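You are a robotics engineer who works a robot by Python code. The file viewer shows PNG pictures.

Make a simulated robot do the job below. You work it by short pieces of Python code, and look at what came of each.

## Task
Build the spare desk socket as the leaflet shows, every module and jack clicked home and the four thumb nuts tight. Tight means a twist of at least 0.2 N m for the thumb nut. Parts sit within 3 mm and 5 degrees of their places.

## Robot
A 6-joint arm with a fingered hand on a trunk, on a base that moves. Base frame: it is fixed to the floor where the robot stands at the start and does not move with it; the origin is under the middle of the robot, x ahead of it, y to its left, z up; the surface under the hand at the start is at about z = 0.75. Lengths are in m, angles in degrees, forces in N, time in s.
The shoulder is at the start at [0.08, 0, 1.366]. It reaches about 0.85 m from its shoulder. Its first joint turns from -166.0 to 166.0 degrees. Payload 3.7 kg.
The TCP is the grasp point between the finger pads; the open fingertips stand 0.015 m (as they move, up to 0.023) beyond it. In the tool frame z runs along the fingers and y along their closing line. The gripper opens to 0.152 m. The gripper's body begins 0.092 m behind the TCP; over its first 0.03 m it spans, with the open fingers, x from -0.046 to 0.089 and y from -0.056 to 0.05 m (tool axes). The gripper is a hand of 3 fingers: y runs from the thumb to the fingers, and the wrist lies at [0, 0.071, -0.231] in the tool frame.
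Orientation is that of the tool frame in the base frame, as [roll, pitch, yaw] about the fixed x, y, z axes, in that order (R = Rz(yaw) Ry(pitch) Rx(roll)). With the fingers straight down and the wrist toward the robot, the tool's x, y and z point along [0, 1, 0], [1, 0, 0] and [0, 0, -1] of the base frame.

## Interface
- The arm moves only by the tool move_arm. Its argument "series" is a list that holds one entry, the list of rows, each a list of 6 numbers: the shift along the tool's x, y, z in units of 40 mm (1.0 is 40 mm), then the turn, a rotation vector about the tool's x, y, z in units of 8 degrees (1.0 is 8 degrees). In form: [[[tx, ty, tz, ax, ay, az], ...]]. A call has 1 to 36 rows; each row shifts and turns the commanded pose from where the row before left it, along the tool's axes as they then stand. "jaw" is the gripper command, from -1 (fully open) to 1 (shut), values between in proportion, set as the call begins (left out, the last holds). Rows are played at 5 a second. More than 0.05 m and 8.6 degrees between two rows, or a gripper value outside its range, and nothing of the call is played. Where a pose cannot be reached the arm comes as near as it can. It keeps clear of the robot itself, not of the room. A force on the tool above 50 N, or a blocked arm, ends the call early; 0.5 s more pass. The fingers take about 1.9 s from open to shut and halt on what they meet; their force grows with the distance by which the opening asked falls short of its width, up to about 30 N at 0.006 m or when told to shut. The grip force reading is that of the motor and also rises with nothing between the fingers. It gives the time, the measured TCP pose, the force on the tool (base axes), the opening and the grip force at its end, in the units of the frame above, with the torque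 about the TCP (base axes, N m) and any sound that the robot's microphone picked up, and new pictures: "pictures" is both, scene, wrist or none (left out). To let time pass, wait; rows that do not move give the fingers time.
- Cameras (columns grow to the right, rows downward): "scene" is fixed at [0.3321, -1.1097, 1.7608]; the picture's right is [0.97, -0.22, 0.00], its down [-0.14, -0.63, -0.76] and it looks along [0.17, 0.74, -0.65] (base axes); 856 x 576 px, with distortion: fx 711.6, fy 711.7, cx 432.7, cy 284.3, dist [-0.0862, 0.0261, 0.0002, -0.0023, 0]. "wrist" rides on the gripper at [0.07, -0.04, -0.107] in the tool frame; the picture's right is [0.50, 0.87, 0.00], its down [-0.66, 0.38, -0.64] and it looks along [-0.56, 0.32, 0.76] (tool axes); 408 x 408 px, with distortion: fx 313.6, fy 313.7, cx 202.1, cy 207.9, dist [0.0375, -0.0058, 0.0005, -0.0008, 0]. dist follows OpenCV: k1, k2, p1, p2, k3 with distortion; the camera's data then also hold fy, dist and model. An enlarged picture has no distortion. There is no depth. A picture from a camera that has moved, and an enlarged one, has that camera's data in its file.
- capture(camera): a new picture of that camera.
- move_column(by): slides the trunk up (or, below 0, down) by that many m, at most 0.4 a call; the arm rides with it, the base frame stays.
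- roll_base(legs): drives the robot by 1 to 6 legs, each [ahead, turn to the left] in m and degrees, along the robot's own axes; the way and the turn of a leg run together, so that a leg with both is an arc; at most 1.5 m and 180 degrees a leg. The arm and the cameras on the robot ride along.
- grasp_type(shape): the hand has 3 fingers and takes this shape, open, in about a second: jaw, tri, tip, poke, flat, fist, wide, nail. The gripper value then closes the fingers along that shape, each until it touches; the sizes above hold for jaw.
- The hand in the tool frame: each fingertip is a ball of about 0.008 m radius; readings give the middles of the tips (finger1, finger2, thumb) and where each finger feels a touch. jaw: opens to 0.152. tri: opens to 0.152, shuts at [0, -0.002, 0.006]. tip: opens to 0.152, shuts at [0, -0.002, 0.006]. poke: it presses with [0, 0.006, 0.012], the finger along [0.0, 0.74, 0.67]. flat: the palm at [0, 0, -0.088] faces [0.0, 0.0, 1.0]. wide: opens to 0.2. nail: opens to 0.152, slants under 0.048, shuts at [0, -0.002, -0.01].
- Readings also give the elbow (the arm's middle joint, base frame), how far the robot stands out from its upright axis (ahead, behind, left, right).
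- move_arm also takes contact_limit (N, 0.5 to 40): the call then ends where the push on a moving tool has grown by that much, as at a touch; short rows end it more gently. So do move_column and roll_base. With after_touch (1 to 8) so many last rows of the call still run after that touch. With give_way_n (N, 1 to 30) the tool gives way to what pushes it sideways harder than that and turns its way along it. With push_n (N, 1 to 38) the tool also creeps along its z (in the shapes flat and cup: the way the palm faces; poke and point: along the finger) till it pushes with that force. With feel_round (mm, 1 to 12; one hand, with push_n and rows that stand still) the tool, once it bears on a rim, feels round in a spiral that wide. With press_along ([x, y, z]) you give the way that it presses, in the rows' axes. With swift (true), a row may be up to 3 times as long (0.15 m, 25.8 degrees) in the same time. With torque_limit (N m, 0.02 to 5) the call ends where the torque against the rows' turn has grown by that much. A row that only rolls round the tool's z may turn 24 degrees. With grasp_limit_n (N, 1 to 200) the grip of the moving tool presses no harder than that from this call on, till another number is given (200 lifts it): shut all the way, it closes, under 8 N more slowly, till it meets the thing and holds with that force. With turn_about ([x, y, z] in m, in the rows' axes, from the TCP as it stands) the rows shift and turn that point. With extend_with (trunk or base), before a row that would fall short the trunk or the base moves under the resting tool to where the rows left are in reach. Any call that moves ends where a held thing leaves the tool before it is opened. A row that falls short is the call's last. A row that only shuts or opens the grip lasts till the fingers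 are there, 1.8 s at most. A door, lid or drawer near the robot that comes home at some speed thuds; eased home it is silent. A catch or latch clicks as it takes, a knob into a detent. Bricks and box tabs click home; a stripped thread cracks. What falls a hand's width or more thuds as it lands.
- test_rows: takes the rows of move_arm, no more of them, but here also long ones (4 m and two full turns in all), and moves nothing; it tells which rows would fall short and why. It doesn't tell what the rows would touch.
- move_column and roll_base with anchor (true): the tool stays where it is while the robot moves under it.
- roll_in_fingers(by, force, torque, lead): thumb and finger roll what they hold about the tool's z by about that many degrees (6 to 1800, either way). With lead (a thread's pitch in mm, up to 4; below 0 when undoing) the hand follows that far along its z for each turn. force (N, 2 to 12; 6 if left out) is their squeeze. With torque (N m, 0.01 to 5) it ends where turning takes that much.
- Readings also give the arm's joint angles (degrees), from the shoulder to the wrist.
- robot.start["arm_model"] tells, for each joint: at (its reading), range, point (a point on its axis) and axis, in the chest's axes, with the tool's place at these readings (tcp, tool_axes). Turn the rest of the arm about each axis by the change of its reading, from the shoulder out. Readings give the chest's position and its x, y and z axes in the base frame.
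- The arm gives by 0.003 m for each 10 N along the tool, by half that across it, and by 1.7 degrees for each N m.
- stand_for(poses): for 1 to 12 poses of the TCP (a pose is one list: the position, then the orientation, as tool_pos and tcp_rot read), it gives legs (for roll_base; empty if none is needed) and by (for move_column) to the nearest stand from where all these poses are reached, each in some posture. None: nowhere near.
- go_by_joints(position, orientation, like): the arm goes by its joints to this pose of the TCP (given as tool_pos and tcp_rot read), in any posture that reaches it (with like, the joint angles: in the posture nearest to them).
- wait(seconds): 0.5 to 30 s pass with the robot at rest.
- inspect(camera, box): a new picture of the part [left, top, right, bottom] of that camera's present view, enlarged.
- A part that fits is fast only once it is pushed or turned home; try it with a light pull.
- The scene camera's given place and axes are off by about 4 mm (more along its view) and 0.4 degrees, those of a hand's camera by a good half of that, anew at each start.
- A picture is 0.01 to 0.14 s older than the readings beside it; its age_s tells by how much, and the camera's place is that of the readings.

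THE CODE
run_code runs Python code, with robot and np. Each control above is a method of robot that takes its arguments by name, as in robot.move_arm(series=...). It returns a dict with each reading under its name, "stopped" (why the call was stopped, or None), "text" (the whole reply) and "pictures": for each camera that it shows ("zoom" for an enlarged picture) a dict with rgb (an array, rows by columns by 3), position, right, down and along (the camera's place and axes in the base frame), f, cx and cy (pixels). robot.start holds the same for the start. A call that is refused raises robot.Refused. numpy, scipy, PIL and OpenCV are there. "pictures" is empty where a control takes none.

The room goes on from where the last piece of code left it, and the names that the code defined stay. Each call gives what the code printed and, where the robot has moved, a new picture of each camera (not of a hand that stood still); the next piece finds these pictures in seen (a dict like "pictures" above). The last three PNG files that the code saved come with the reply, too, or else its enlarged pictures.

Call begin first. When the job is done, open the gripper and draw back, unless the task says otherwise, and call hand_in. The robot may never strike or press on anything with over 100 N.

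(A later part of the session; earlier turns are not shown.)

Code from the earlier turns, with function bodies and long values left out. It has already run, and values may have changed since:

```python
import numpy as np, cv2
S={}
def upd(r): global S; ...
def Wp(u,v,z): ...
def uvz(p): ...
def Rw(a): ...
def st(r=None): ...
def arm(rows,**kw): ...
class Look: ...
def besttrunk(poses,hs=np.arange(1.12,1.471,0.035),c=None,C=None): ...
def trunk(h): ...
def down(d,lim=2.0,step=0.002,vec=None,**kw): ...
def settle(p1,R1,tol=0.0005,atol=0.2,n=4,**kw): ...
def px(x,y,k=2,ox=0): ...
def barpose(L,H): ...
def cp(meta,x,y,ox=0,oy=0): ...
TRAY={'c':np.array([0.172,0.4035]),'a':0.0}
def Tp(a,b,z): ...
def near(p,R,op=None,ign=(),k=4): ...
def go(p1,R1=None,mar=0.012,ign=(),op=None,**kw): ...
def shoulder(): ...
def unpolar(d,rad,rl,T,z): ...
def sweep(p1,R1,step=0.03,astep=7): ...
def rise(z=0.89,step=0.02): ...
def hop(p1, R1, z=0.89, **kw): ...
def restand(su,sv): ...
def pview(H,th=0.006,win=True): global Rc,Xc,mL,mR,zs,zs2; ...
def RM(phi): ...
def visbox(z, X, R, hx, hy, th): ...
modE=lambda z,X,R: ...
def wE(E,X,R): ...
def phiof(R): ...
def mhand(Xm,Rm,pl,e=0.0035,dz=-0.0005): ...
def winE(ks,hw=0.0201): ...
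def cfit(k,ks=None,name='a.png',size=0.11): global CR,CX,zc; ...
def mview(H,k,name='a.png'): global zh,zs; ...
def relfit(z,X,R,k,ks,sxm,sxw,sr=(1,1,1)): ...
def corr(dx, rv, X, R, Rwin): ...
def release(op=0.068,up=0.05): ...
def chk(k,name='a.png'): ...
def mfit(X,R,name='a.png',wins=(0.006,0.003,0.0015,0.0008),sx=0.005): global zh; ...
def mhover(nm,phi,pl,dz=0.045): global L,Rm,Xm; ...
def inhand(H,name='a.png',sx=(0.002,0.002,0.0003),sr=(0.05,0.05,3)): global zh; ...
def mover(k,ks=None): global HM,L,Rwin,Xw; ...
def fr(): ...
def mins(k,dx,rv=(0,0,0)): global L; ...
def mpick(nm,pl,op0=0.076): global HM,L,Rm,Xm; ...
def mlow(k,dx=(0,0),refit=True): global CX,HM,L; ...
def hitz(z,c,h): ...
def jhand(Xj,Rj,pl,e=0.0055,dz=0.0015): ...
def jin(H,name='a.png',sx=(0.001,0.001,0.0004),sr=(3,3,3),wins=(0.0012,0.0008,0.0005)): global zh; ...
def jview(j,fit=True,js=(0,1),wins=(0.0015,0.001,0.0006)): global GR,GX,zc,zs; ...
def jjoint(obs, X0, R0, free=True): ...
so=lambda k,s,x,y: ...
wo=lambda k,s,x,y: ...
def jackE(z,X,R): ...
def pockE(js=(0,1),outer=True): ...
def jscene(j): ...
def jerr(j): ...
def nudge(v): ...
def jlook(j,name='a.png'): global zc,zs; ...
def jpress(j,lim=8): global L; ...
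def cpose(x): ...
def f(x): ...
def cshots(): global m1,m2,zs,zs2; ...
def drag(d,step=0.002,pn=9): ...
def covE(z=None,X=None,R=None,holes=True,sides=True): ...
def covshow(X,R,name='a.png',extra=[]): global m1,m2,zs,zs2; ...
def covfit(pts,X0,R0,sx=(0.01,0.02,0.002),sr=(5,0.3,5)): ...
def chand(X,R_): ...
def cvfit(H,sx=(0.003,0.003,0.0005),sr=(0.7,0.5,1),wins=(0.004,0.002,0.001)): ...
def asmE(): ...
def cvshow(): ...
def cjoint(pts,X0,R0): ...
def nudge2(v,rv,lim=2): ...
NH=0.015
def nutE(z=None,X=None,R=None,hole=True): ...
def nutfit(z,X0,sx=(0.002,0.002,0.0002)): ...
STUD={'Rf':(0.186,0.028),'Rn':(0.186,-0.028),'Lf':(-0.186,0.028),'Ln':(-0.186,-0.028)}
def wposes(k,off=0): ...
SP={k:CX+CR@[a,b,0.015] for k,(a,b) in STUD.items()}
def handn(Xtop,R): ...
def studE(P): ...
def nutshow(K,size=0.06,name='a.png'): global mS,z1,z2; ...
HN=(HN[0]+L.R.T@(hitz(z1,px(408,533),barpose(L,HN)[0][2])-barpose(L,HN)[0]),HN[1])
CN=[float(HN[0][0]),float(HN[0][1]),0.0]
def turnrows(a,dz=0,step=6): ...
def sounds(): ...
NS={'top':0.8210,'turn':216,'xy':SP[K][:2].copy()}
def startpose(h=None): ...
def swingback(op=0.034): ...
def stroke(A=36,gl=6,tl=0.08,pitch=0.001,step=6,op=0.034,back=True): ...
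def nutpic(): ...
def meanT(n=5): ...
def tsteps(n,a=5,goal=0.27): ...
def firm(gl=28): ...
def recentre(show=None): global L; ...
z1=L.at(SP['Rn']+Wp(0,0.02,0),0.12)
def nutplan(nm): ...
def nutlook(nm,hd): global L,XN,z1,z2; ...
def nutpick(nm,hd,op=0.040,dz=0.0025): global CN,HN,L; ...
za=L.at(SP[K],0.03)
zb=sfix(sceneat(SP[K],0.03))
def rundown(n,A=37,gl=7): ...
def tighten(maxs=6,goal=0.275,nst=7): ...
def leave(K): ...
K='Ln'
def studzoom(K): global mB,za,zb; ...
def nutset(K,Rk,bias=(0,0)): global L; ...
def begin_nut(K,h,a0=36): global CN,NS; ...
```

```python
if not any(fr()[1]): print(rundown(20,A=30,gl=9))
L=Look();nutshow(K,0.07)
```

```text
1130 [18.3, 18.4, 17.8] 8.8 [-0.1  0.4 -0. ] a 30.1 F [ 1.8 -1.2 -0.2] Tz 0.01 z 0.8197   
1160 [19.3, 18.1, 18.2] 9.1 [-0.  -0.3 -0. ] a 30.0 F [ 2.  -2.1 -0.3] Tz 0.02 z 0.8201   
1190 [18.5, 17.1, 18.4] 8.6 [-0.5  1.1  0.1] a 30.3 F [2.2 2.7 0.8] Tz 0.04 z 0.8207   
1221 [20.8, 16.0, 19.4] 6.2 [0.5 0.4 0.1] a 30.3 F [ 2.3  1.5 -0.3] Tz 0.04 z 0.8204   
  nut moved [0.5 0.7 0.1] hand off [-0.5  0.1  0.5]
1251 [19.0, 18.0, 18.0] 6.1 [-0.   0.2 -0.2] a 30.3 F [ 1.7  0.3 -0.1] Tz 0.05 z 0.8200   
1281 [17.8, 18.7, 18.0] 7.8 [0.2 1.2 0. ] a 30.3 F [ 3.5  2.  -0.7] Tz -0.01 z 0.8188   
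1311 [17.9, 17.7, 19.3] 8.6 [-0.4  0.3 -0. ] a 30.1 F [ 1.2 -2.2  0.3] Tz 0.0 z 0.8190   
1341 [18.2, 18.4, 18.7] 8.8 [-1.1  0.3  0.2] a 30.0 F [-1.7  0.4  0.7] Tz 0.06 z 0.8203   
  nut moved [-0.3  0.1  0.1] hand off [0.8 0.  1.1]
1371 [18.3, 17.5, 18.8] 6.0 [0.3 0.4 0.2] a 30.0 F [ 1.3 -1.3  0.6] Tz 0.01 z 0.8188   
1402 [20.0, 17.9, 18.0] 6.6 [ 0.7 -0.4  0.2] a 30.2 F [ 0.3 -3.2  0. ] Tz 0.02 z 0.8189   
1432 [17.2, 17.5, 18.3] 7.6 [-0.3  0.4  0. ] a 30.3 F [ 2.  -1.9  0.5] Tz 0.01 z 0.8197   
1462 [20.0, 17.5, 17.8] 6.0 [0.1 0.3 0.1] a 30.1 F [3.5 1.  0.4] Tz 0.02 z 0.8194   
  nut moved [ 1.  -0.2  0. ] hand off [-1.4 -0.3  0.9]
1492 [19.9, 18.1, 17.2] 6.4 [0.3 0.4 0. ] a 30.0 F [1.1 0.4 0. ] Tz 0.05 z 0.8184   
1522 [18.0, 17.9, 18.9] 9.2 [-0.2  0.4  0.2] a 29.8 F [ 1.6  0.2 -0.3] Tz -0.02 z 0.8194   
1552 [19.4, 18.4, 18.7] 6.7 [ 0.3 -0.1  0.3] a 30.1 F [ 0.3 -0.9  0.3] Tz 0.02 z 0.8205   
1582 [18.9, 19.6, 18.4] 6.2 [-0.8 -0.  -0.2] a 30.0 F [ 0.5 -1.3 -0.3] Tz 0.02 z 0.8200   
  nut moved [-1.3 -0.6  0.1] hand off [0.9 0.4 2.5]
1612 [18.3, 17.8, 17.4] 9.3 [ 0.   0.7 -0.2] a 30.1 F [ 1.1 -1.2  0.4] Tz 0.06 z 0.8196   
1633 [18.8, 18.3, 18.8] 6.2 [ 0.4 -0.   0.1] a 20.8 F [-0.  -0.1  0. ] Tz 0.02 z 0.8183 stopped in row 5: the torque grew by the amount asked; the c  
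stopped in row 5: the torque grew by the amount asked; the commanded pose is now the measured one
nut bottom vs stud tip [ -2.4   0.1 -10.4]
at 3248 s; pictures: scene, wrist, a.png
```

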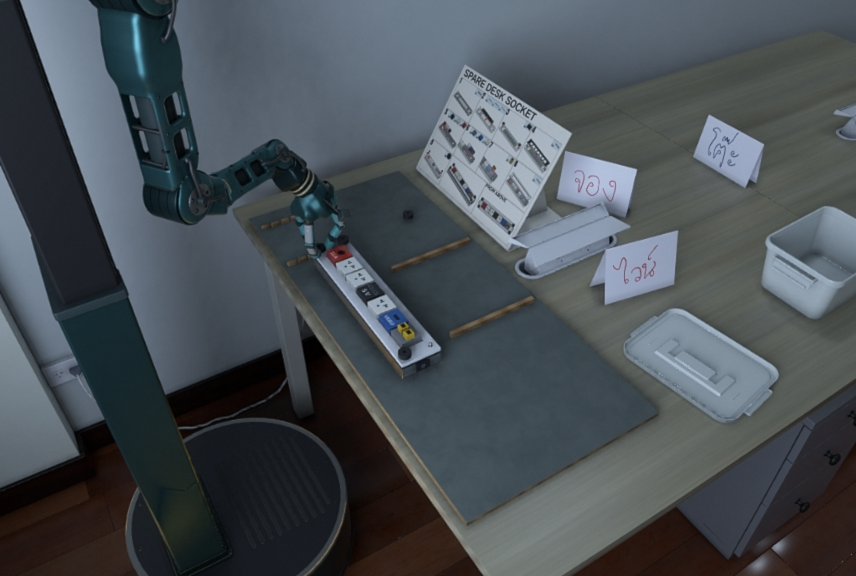

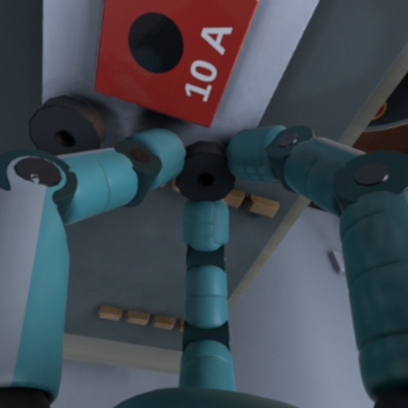

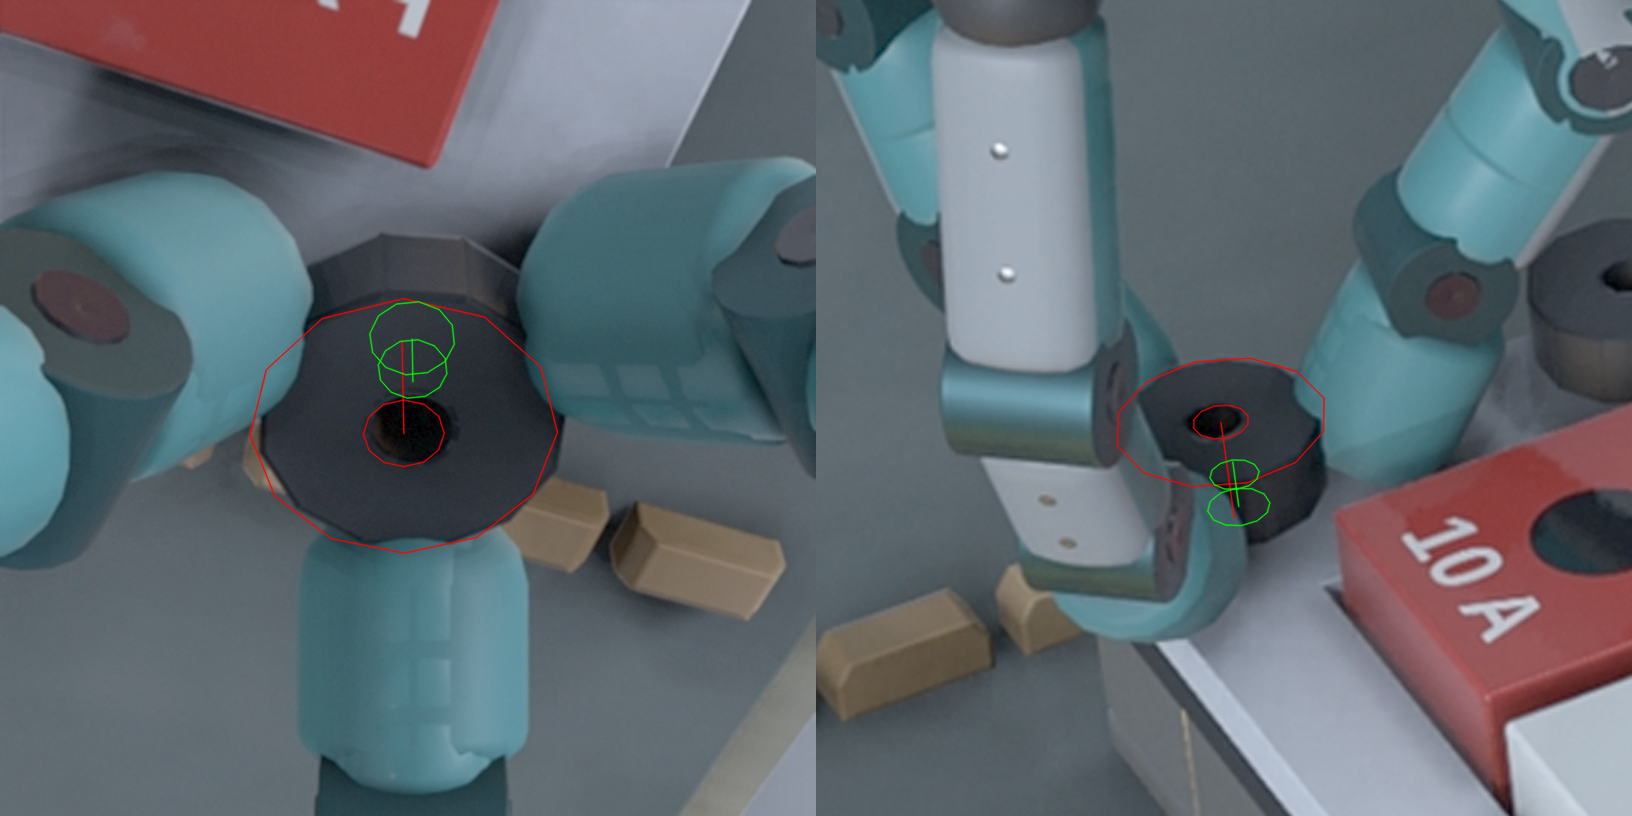

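```python
print(tighten(maxs=7,nst=6))
```

```text
nut moved [0.5 0.5 0.1] hand off [-0.4 -0.5  0.8]
grip ([17.2, 18.8, 17.6], [True, True, True], 21.2) (array([-0.02 ,  0.015, -0.025]), array([1.06, 1.36, 0.03]))
 stroke 0 [0.075 0.107 0.113 0.12  0.127 0.157] F [ 2.63 -1.05 -0.09] head 160.1 [17.2, 17.2, 16.5] None
  nut moved [ 0.1 -0.3  0. ] hand off [-1.5  1.7  2.7]
grip ([17.8, 16.7, 18.1], [True, True, True], 29.9) (array([0.005, 0.005, 0.045]), array([ 0.44, -2.42, -0.13]))
 stroke 1 [0.143 0.16  0.16  0.173 0.183 0.193] F [ 2.22  1.53 -3.09] head 160.6 [18.8, 17.0, 16.3] None
  nut moved [-0.1 -0.5  0.1] hand off [-0.3  1.5  2.8]
grip ([15.8, 17.5, 17.3], [True, True, True], 30.0) (array([ 0.005,  0.   , -0.06 ]), array([2.78, 1.51, 0.15]))
 stroke 2 [0.178 0.227 0.235 0.26  0.262 0.288] F [ 2.7  -0.29 -0.06] head 160.5 [15.8, 17.5, 16.6] None
  nut moved [ 0.1 -0.3  0. ] hand off [0.7 0.8 1.8]
grip ([16.5, 17.1, 17.8], [True, True, True], 30.1) (array([ 0.04, -0.02,  0.07]), array([ 0.28, -2.7 ,  0.02]))
 stroke 3 [0.183 0.173 0.3   0.29  0.328] F [-1.88  1.87 -0.21] head 165.7 [17.9, 16.5, 16.4] None
[np.float64(0.183), np.float64(0.173), np.float64(0.3), np.float64(0.29), np.float64(0.328)]
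at 3347 s; pictures: scene, wrist, a.png
```

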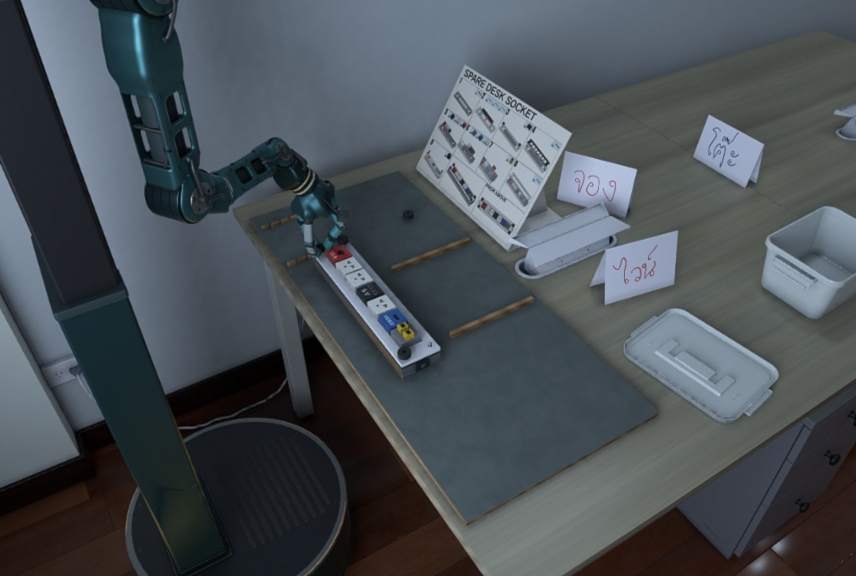

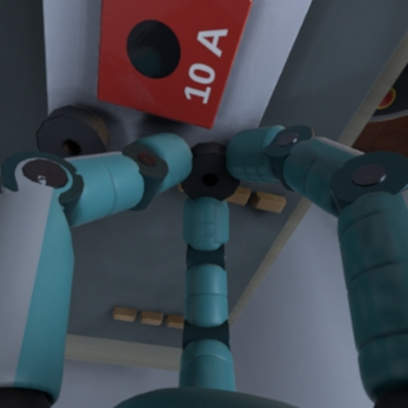

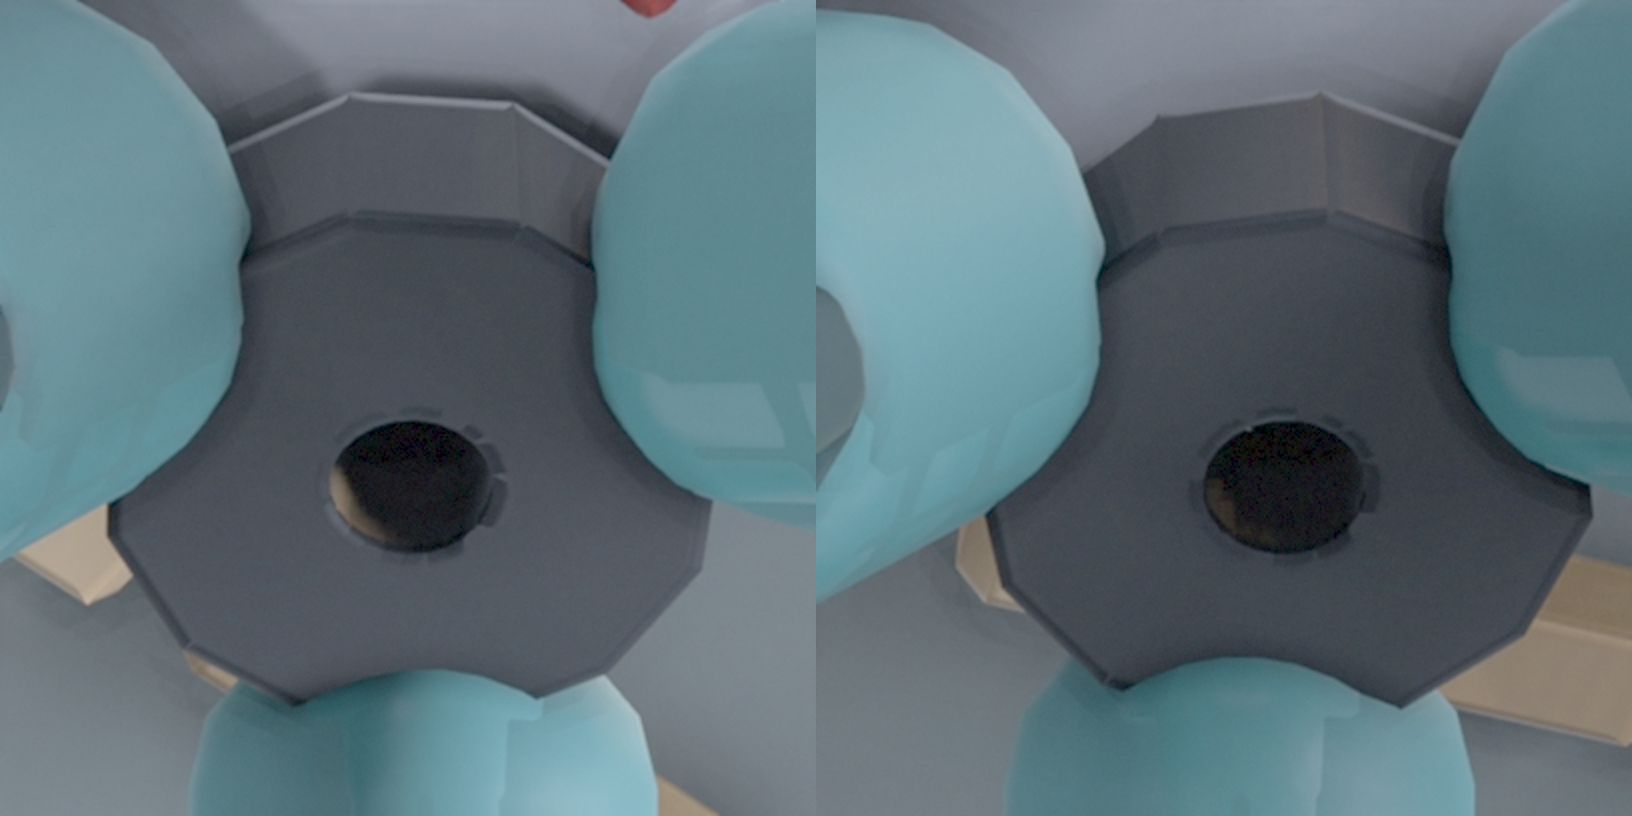

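```python
leave(K)
TRAY['c']=np.array(TRAY['c'])+[-0.003,0.001] if isinstance(TRAY,dict) else None
print(TRAY)
rise(0.91);sweep(*unpolar(0.38,15,130,np.eye(3),0.92))
r=upd(robot.roll_base(legs=[[0.07,0]]));print(r['stopped'],shoulder())
nutplan('nut3')
```

```text
([25.3, 27.0, 25.3], [False, False, False], 0.1) []
{'c': array([0.166 , 0.4104]), 'a': -0.1}
None [0.09849268 0.19038325]
121 ('leaflet', 77.0) 1.334 [11.0, 16.0, 14.0, -1.0, -1.0, -1.0]
131 ('leaflet', 77.0) 1.368 [16.0, 21.0, 24.0, -1.0, -1.0, -1.0]
141 ('leaflet', 73.7) 1.368 [20.0, 25.0, 30.0, 10.0, -1.0, -1.0]
151 ('leaflet', 68.5) 1.368 [25.0, 30.0, 35.0, 20.0, -1.0, -1.0]
161 ('leaflet', 64.8) 1.368 [29.0, 34.0, 39.0, 26.0, -1.0, -1.0]
171 ('leaflet', 62.6) 1.402 [23.0, 25.0, 28.0, 30.0, 3.0, -1.0]
181 ('leaflet', 60.5) 1.402 [13.0, 15.0, 16.0, 19.0, 11.0, -1.0]
at 3355 s; pictures: scene, wrist
```

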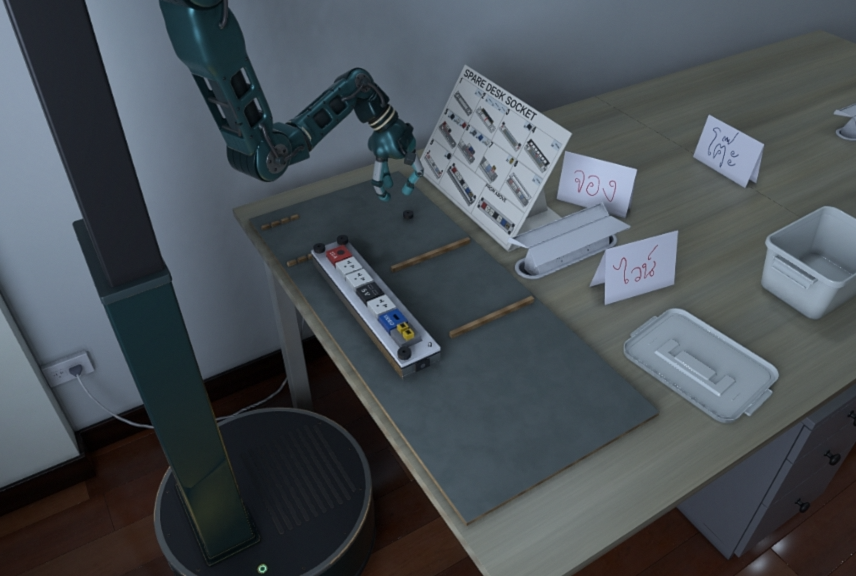

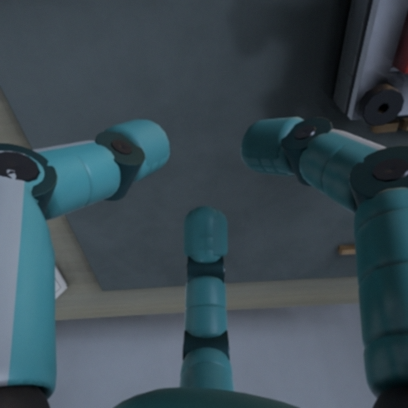

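```python
trunk(1.40);nutlook('nut3',156);st()
```

```text
nut3 [-0.0795  0.64    0.7754]
t 3360.5 uvz [-0.0782  0.6447  0.8319] head 156.2 tilt 0.1 F [-0.07, -0.33, 0.39] T [-0.03, 0.0, -0.01] open 0.0433 gf 0.0 q [-27.7, 26.0, 0.0, 61.1, -34.1, -64.1, -119.4] ch 1.401
at 3360 s; pictures: scene, wrist, a.png
```

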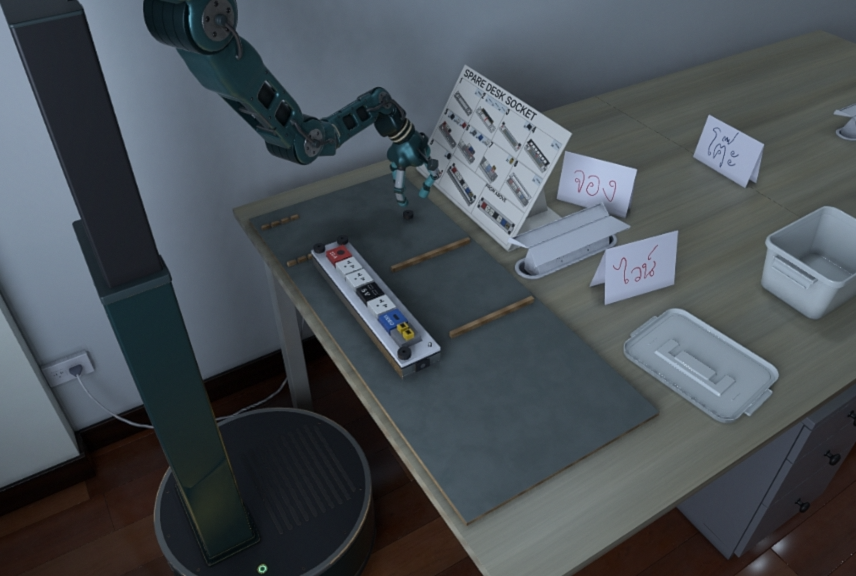

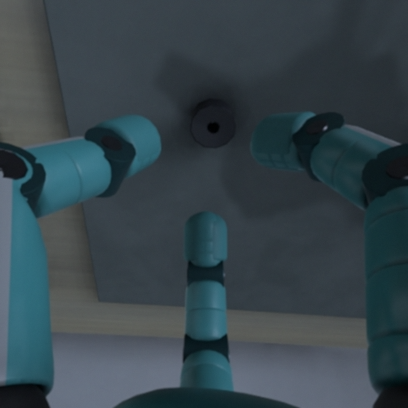

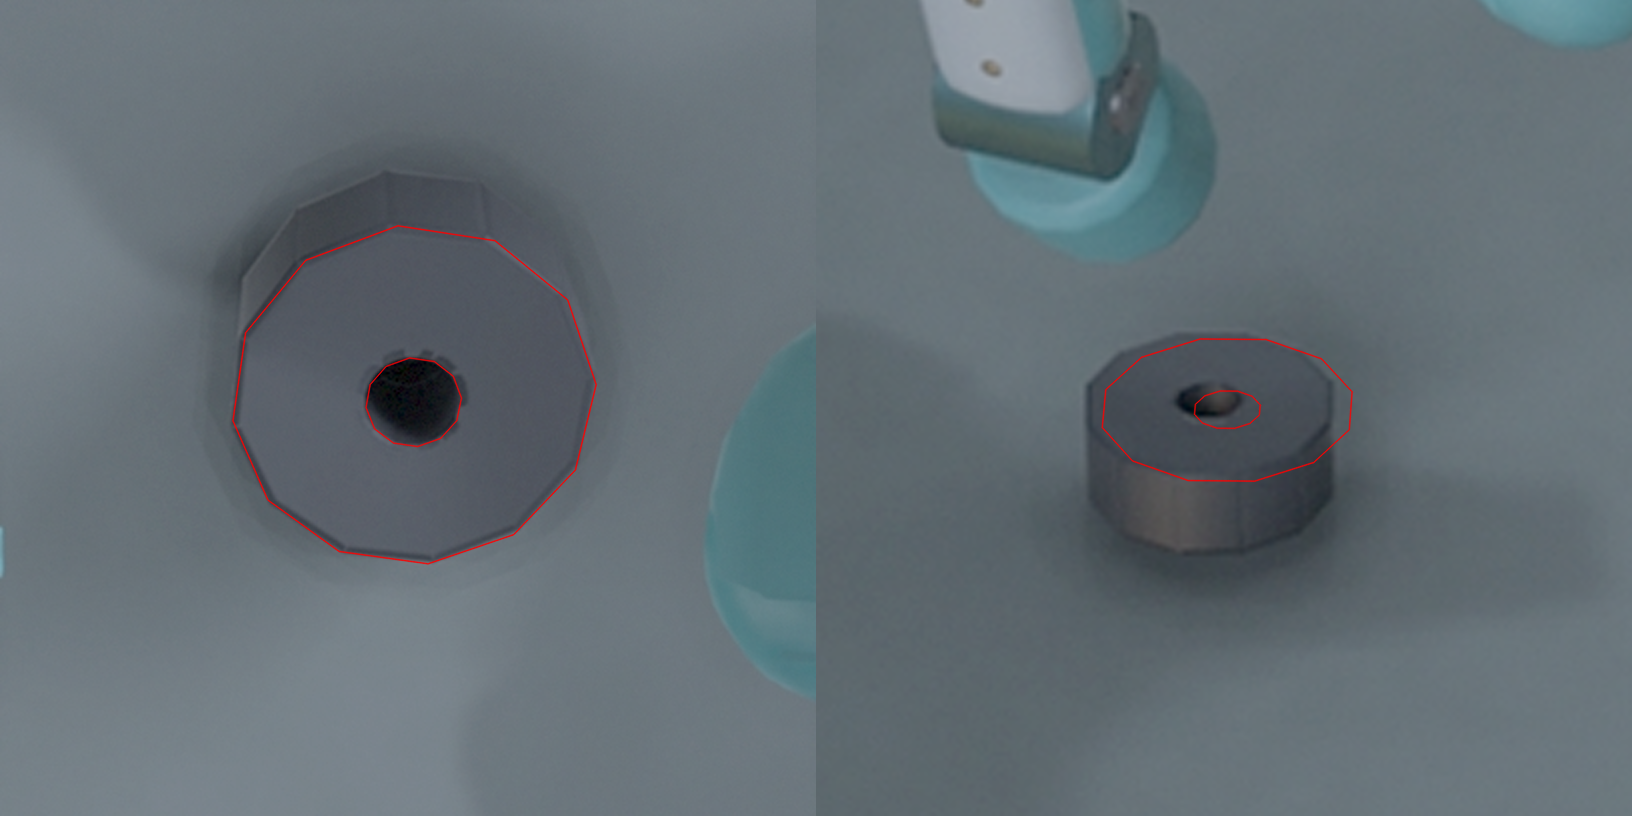

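```python
trunk(1.37);nutpick('nut3',156)
rise(0.90);restand(0.27,0.08);print(fr(),shoulder())
K='Rf';print(besttrunk(wposes(K)))
```

```text
[('mat', 2.1), ('leaflet', 72.0)]
settle 2 err uvz mm [ 0.3 -0.5  0.1] rot [-0.04 -0.09 -0.16]
settle 0 err uvz mm [-0.2  0.1  0.1] rot [-0.04 -0.1  -0.14]
([19.2, 18.4, 18.9], [True, True, True], 6.8)
in hand [-0.0012 -0.0005  0.0024]
([19.2, 18.4, 18.9], [True, True, True], 6.7)
legs [[0.0, -89.98], [0.17, 0.0], [0.0, 89.83]] shoulder [0.268 0.08 ] hd 1.4 None
([17.8, 18.4, 18.9], [True, True, True], 6.9) [0.26802329 0.08045923]
(np.float64(1.4699999999999993), [-1.0, -1.0, -1.0, -1.0, 3.0, 8.0, 14.0, 19.0, 25.0, 31.0, 37.0])
at 3390 s; pictures: scene, wrist, b.png
```

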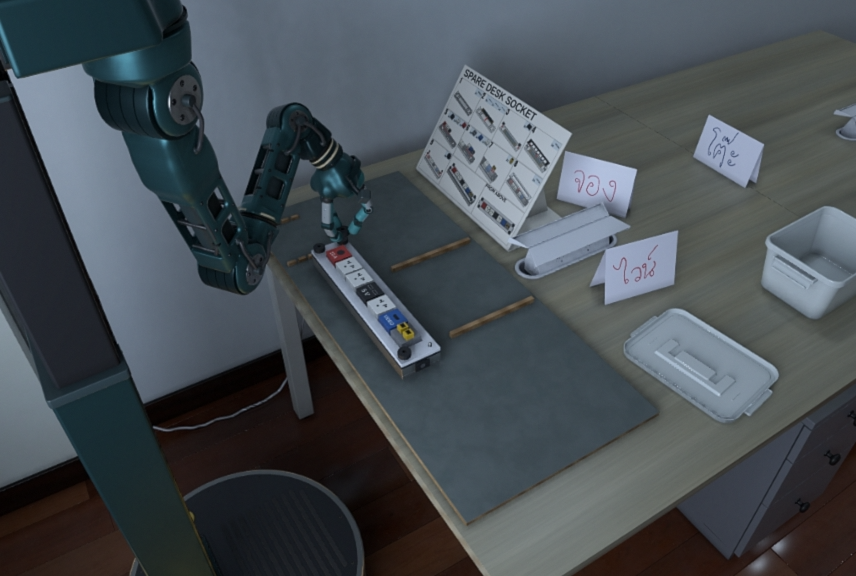

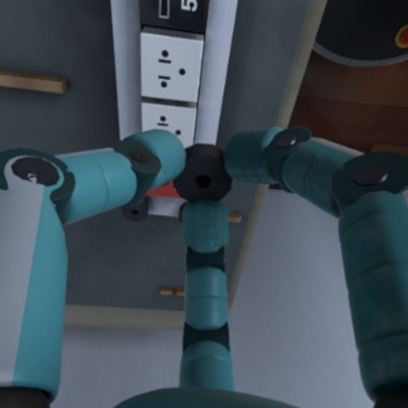

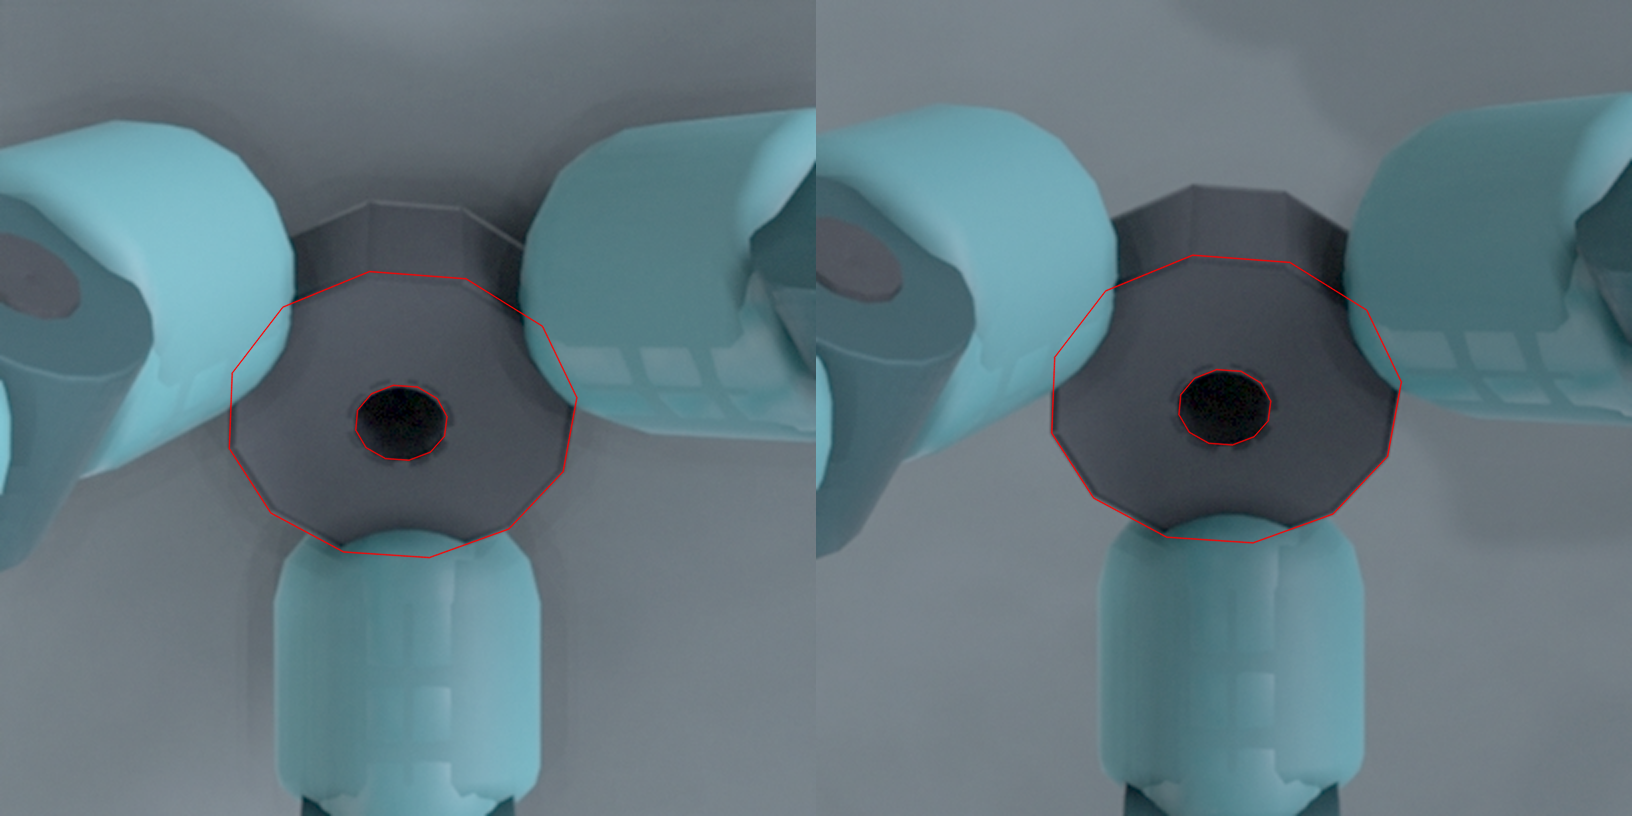

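```python
trunk(1.468)
SP[K]=Wp(0.3527,0.4392,0.8107)
for h in(99,108,117,126,135):print(h,near(Tp(*STUD[K],0.8205),Rw(h),0.034,('stud','cover','carrier','t_'),2))
Rk=Rw(134);pt=handn(SP[K]+Wp(0,0,NH+0.030),Rk)
hop(pt,Rk,z=0.90);go(pt,Rk);L=settle(pt,Rk);st()
nutshow(K,0.08);studzoom(K)
```

```text
99 [('m6', 2.5), ('j1', 2.8)]
108 [('nRn', 5.3), ('m6', 6.3)]
117 [('nRn', 4.8), ('m6', 10.1)]
126 [('nRn', 4.9), ('m6', 7.5)]
135 [('m6', 3.8), ('nRn', 5.7)]
settle 3 err uvz mm [-0.3 -0.2 -0.8] rot [ 0.27  0.05 -0.32]
t 3401.0 uvz [0.3527 0.4378 0.8587] head 134.2 tilt 0.2 F [0.12, -0.2, 0.12] T [0.01, 0.03, 0.0] open 0.0251 gf 5.3 q [8.0, 2.6, 0.0, 87.0, -28.1, -60.0, -133.1] ch 1.467 
   | touch: [[0.0097, 0.0058, 0.005], [-0.0118, 0.0065, 0.005], [-0.0008, -0.0124, 0.0047]]
nut bottom vs stud tip [ 0.4  0.1 30.8]
at 3401 s; pictures: scene, wrist, a.png, b.png
```

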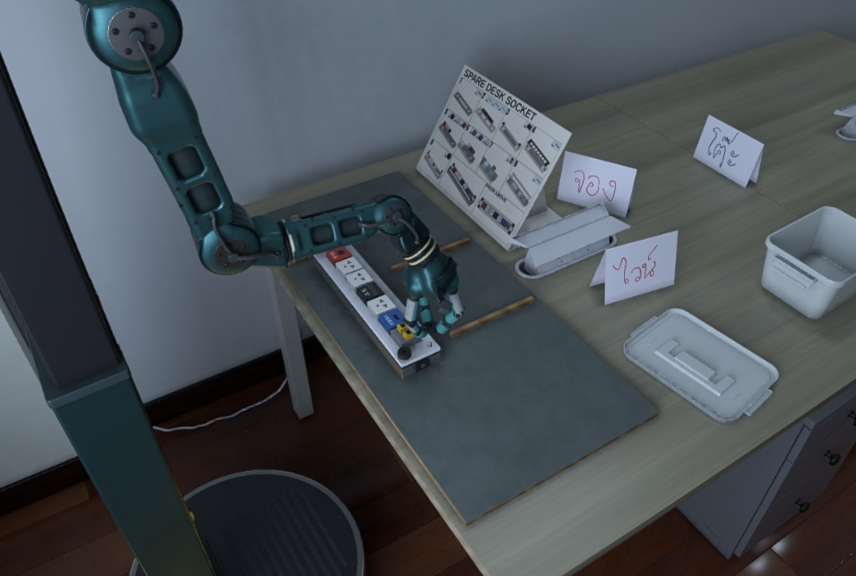

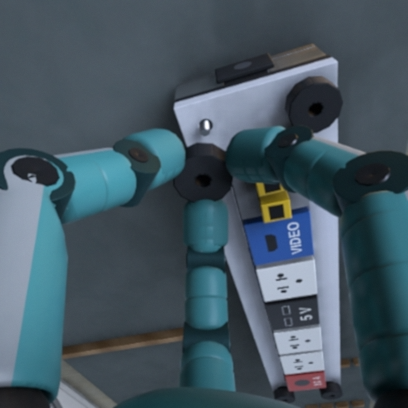

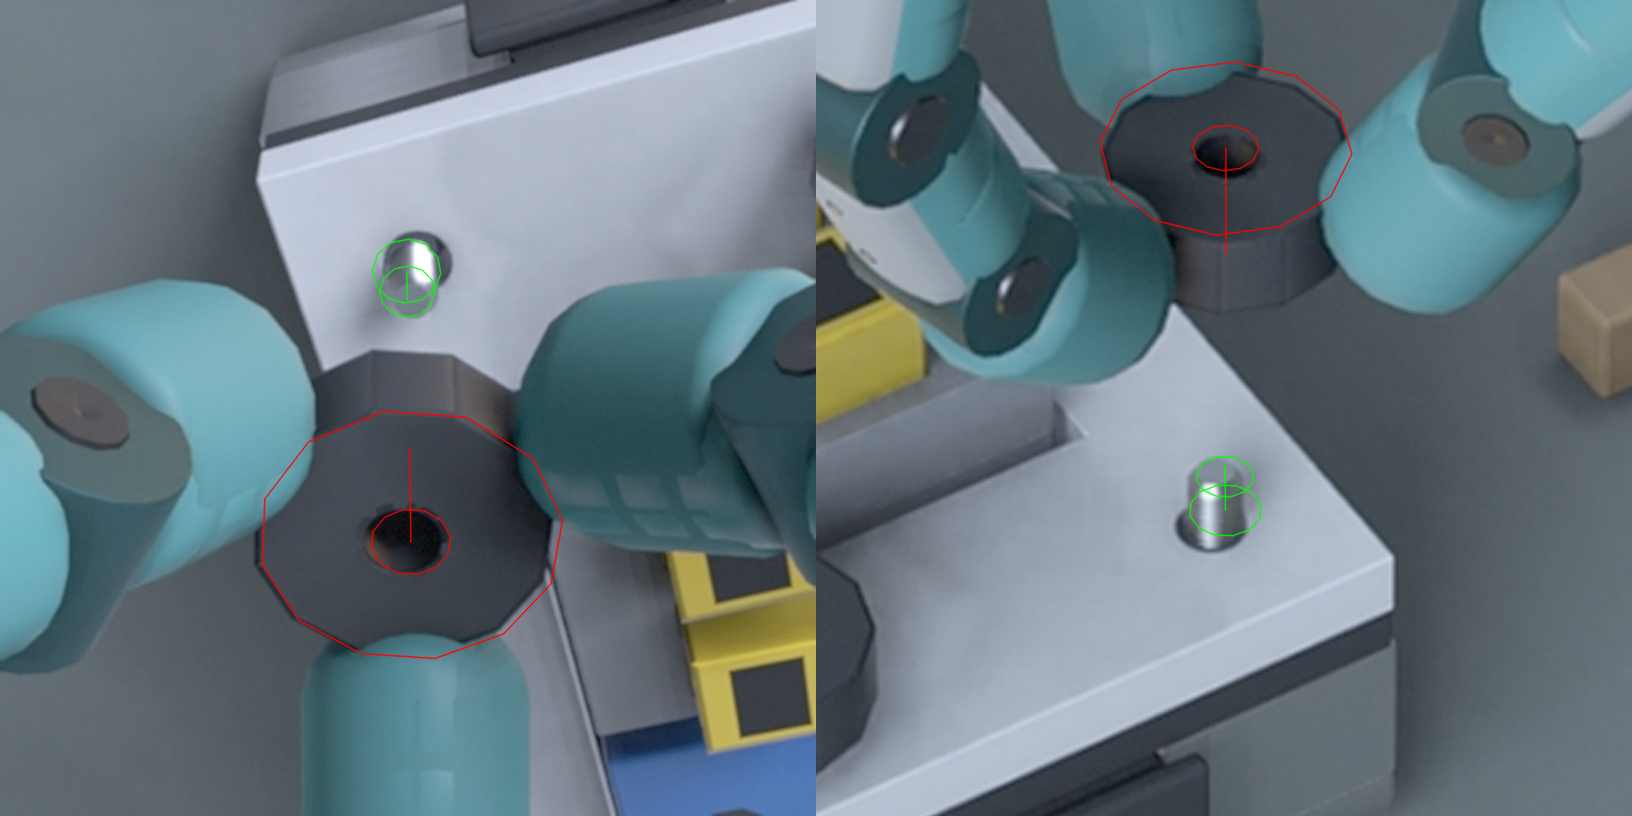

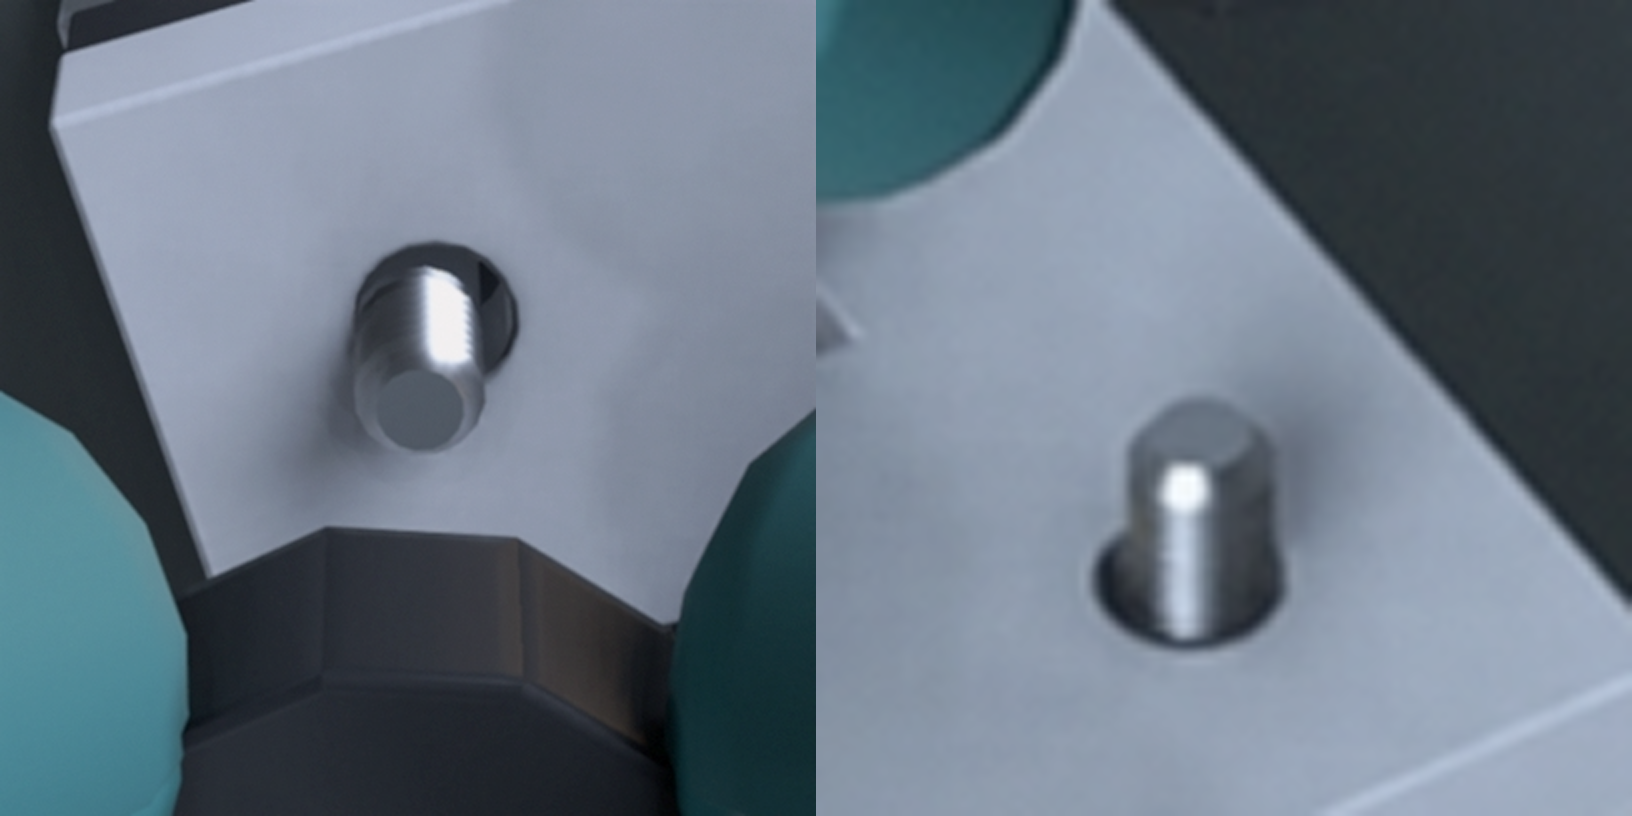

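```python
s_=hitz(za,px(419,409),0.8107);print(np.round(uvz(s_),4),np.round(uvz(hitz(zb,cp(mB,1202,433,816),0.8107)),4));SP[K]=s_.copy()
X,R=barpose(L,HN);HN=(HN[0]+L.R.T@(hitz(z1,px(404,540),X[2])-X),HN[1]);print(HN[0])
nutset(K,Rk)
```

```text
[0.3525 0.4388 0.8107] [0.3532 0.4378 0.8107]
[-0.00129623 -0.00103228  0.00240248]
settle 6 err uvz mm [ 1.  -0.2 -0. ] rot [-0.18  0.36  0.13]
[]
t 3413.6 uvz [0.3533 0.4376 0.8239] head 134.0 tilt 0.4 F [-0.2, 0.6, -2.6] T [0.0, -0.01, -0.01] open 0.0245 gf 5.1 q [7.6, 3.5, 0.0, 78.1, -31.5, -53.2, -127.2] ch 1.467 STOP:stopped in row 7: the force on the tool changed by as much as was asked; the commanded pose now lies on the row's line, as far along as the tool got
   | touch: [[0.0099, 0.0064, 0.0041], [-0.011, 0.0063, 0.0049], [-0.0009, -0.0133, 0.0048]]
   | stopped in row 7: the force on the tool changed by as much as was asked; the commanded pose now lies on the row's line, as far along as the tool got
[-0.55019425 -0.58231116 -0.49      ]
nut bottom vs stud tip [-0.   1.3 -1.7]
at 3414 s; pictures: scene, wrist, a.png
```

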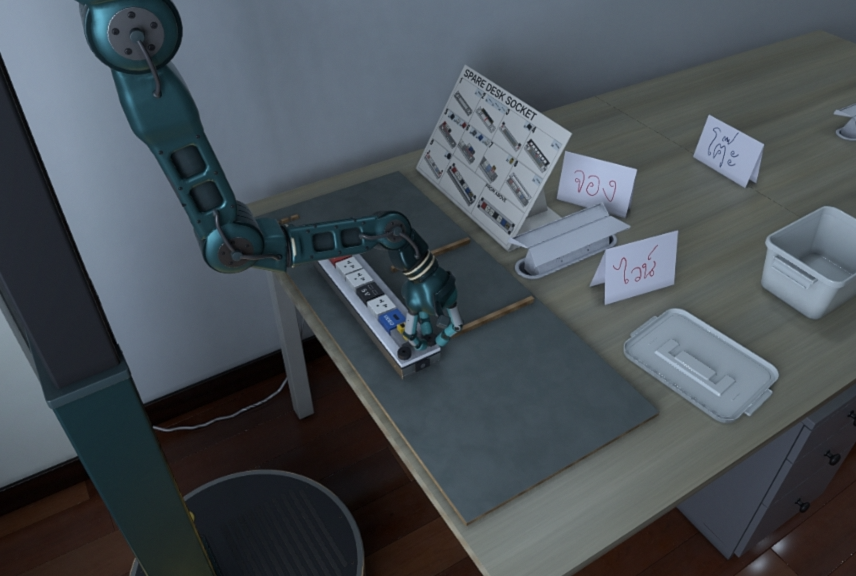

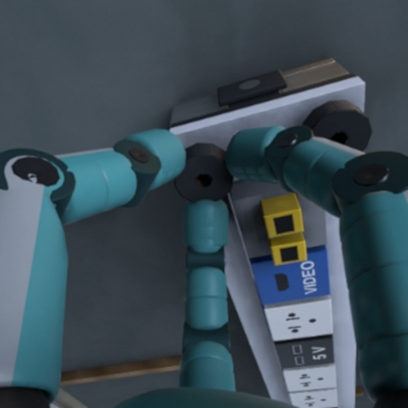

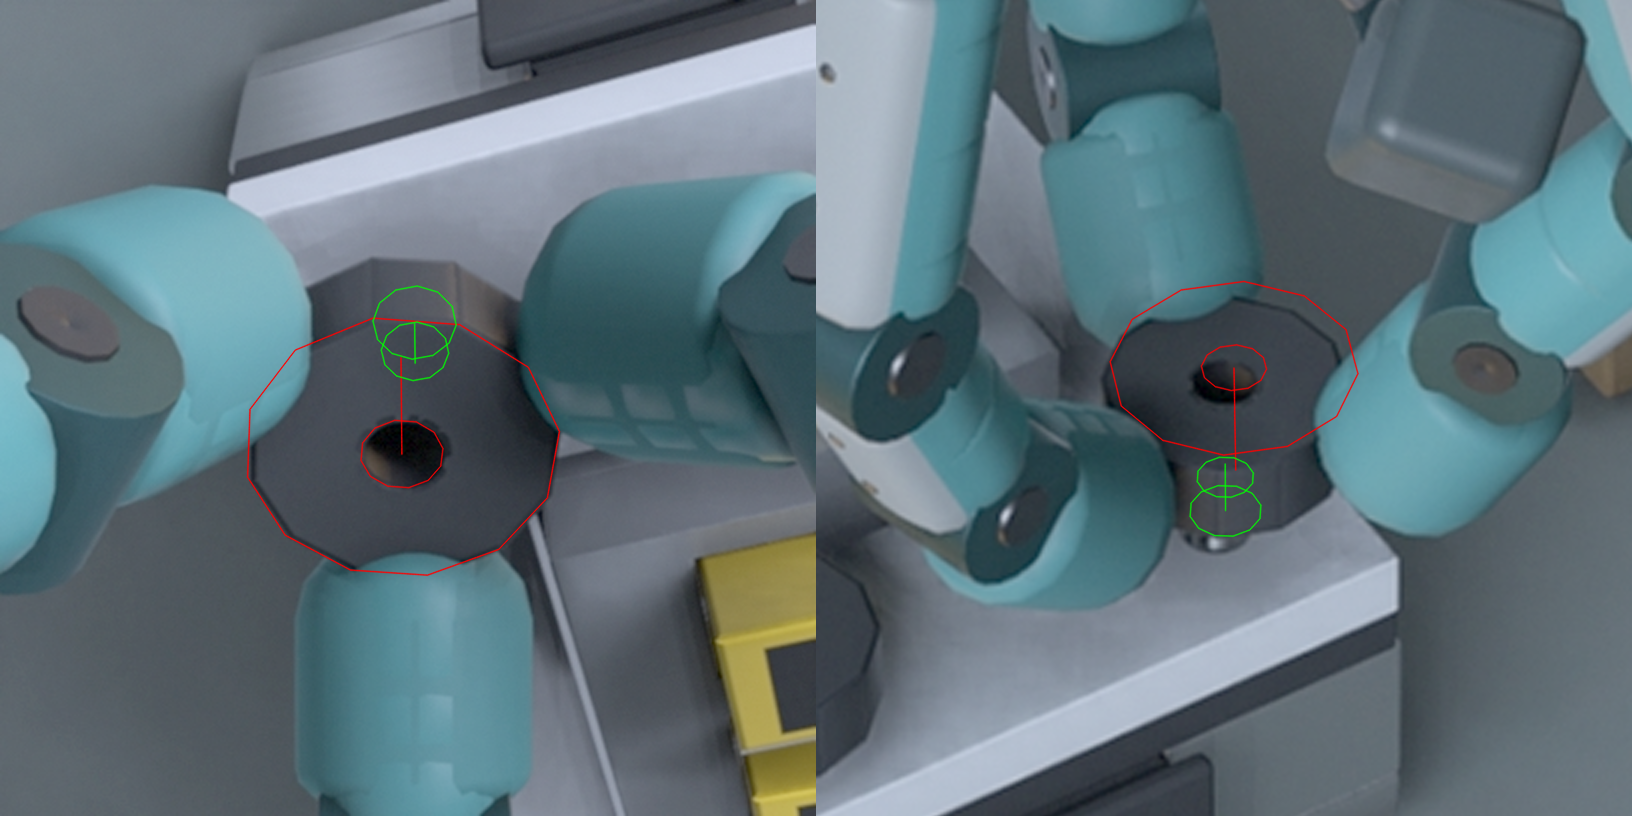

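```python
nudge(Wp(-0.0002,-0.0005,0))
r=down(0.004,lim=3,step=0.001);print(sounds());st();L=Look();print(uvz(np.array(S['mean force'])));nutshow(K,0.07)
```

```text
[]
t 3416.3 uvz [0.3521 0.4364 0.8239] head 133.9 tilt 0.4 F [-0.6, 0.3, 3.1] T [-0.03, 0.01, 0.0] open 0.0256 gf 6.3 q [7.6, 3.5, 0.0, 77.8, -31.7, -52.9, -126.8] ch 1.467 
   | touch: [[0.0094, 0.006, 0.0053], [-0.011, 0.0059, 0.0045], [-0.0009, -0.0137, 0.0049]]
[-0.23698743  0.01835638  2.22      ]
nut bottom vs stud tip [ 0.1 -0.3 -4.8]
at 3417 s; pictures: scene, wrist, a.png
```

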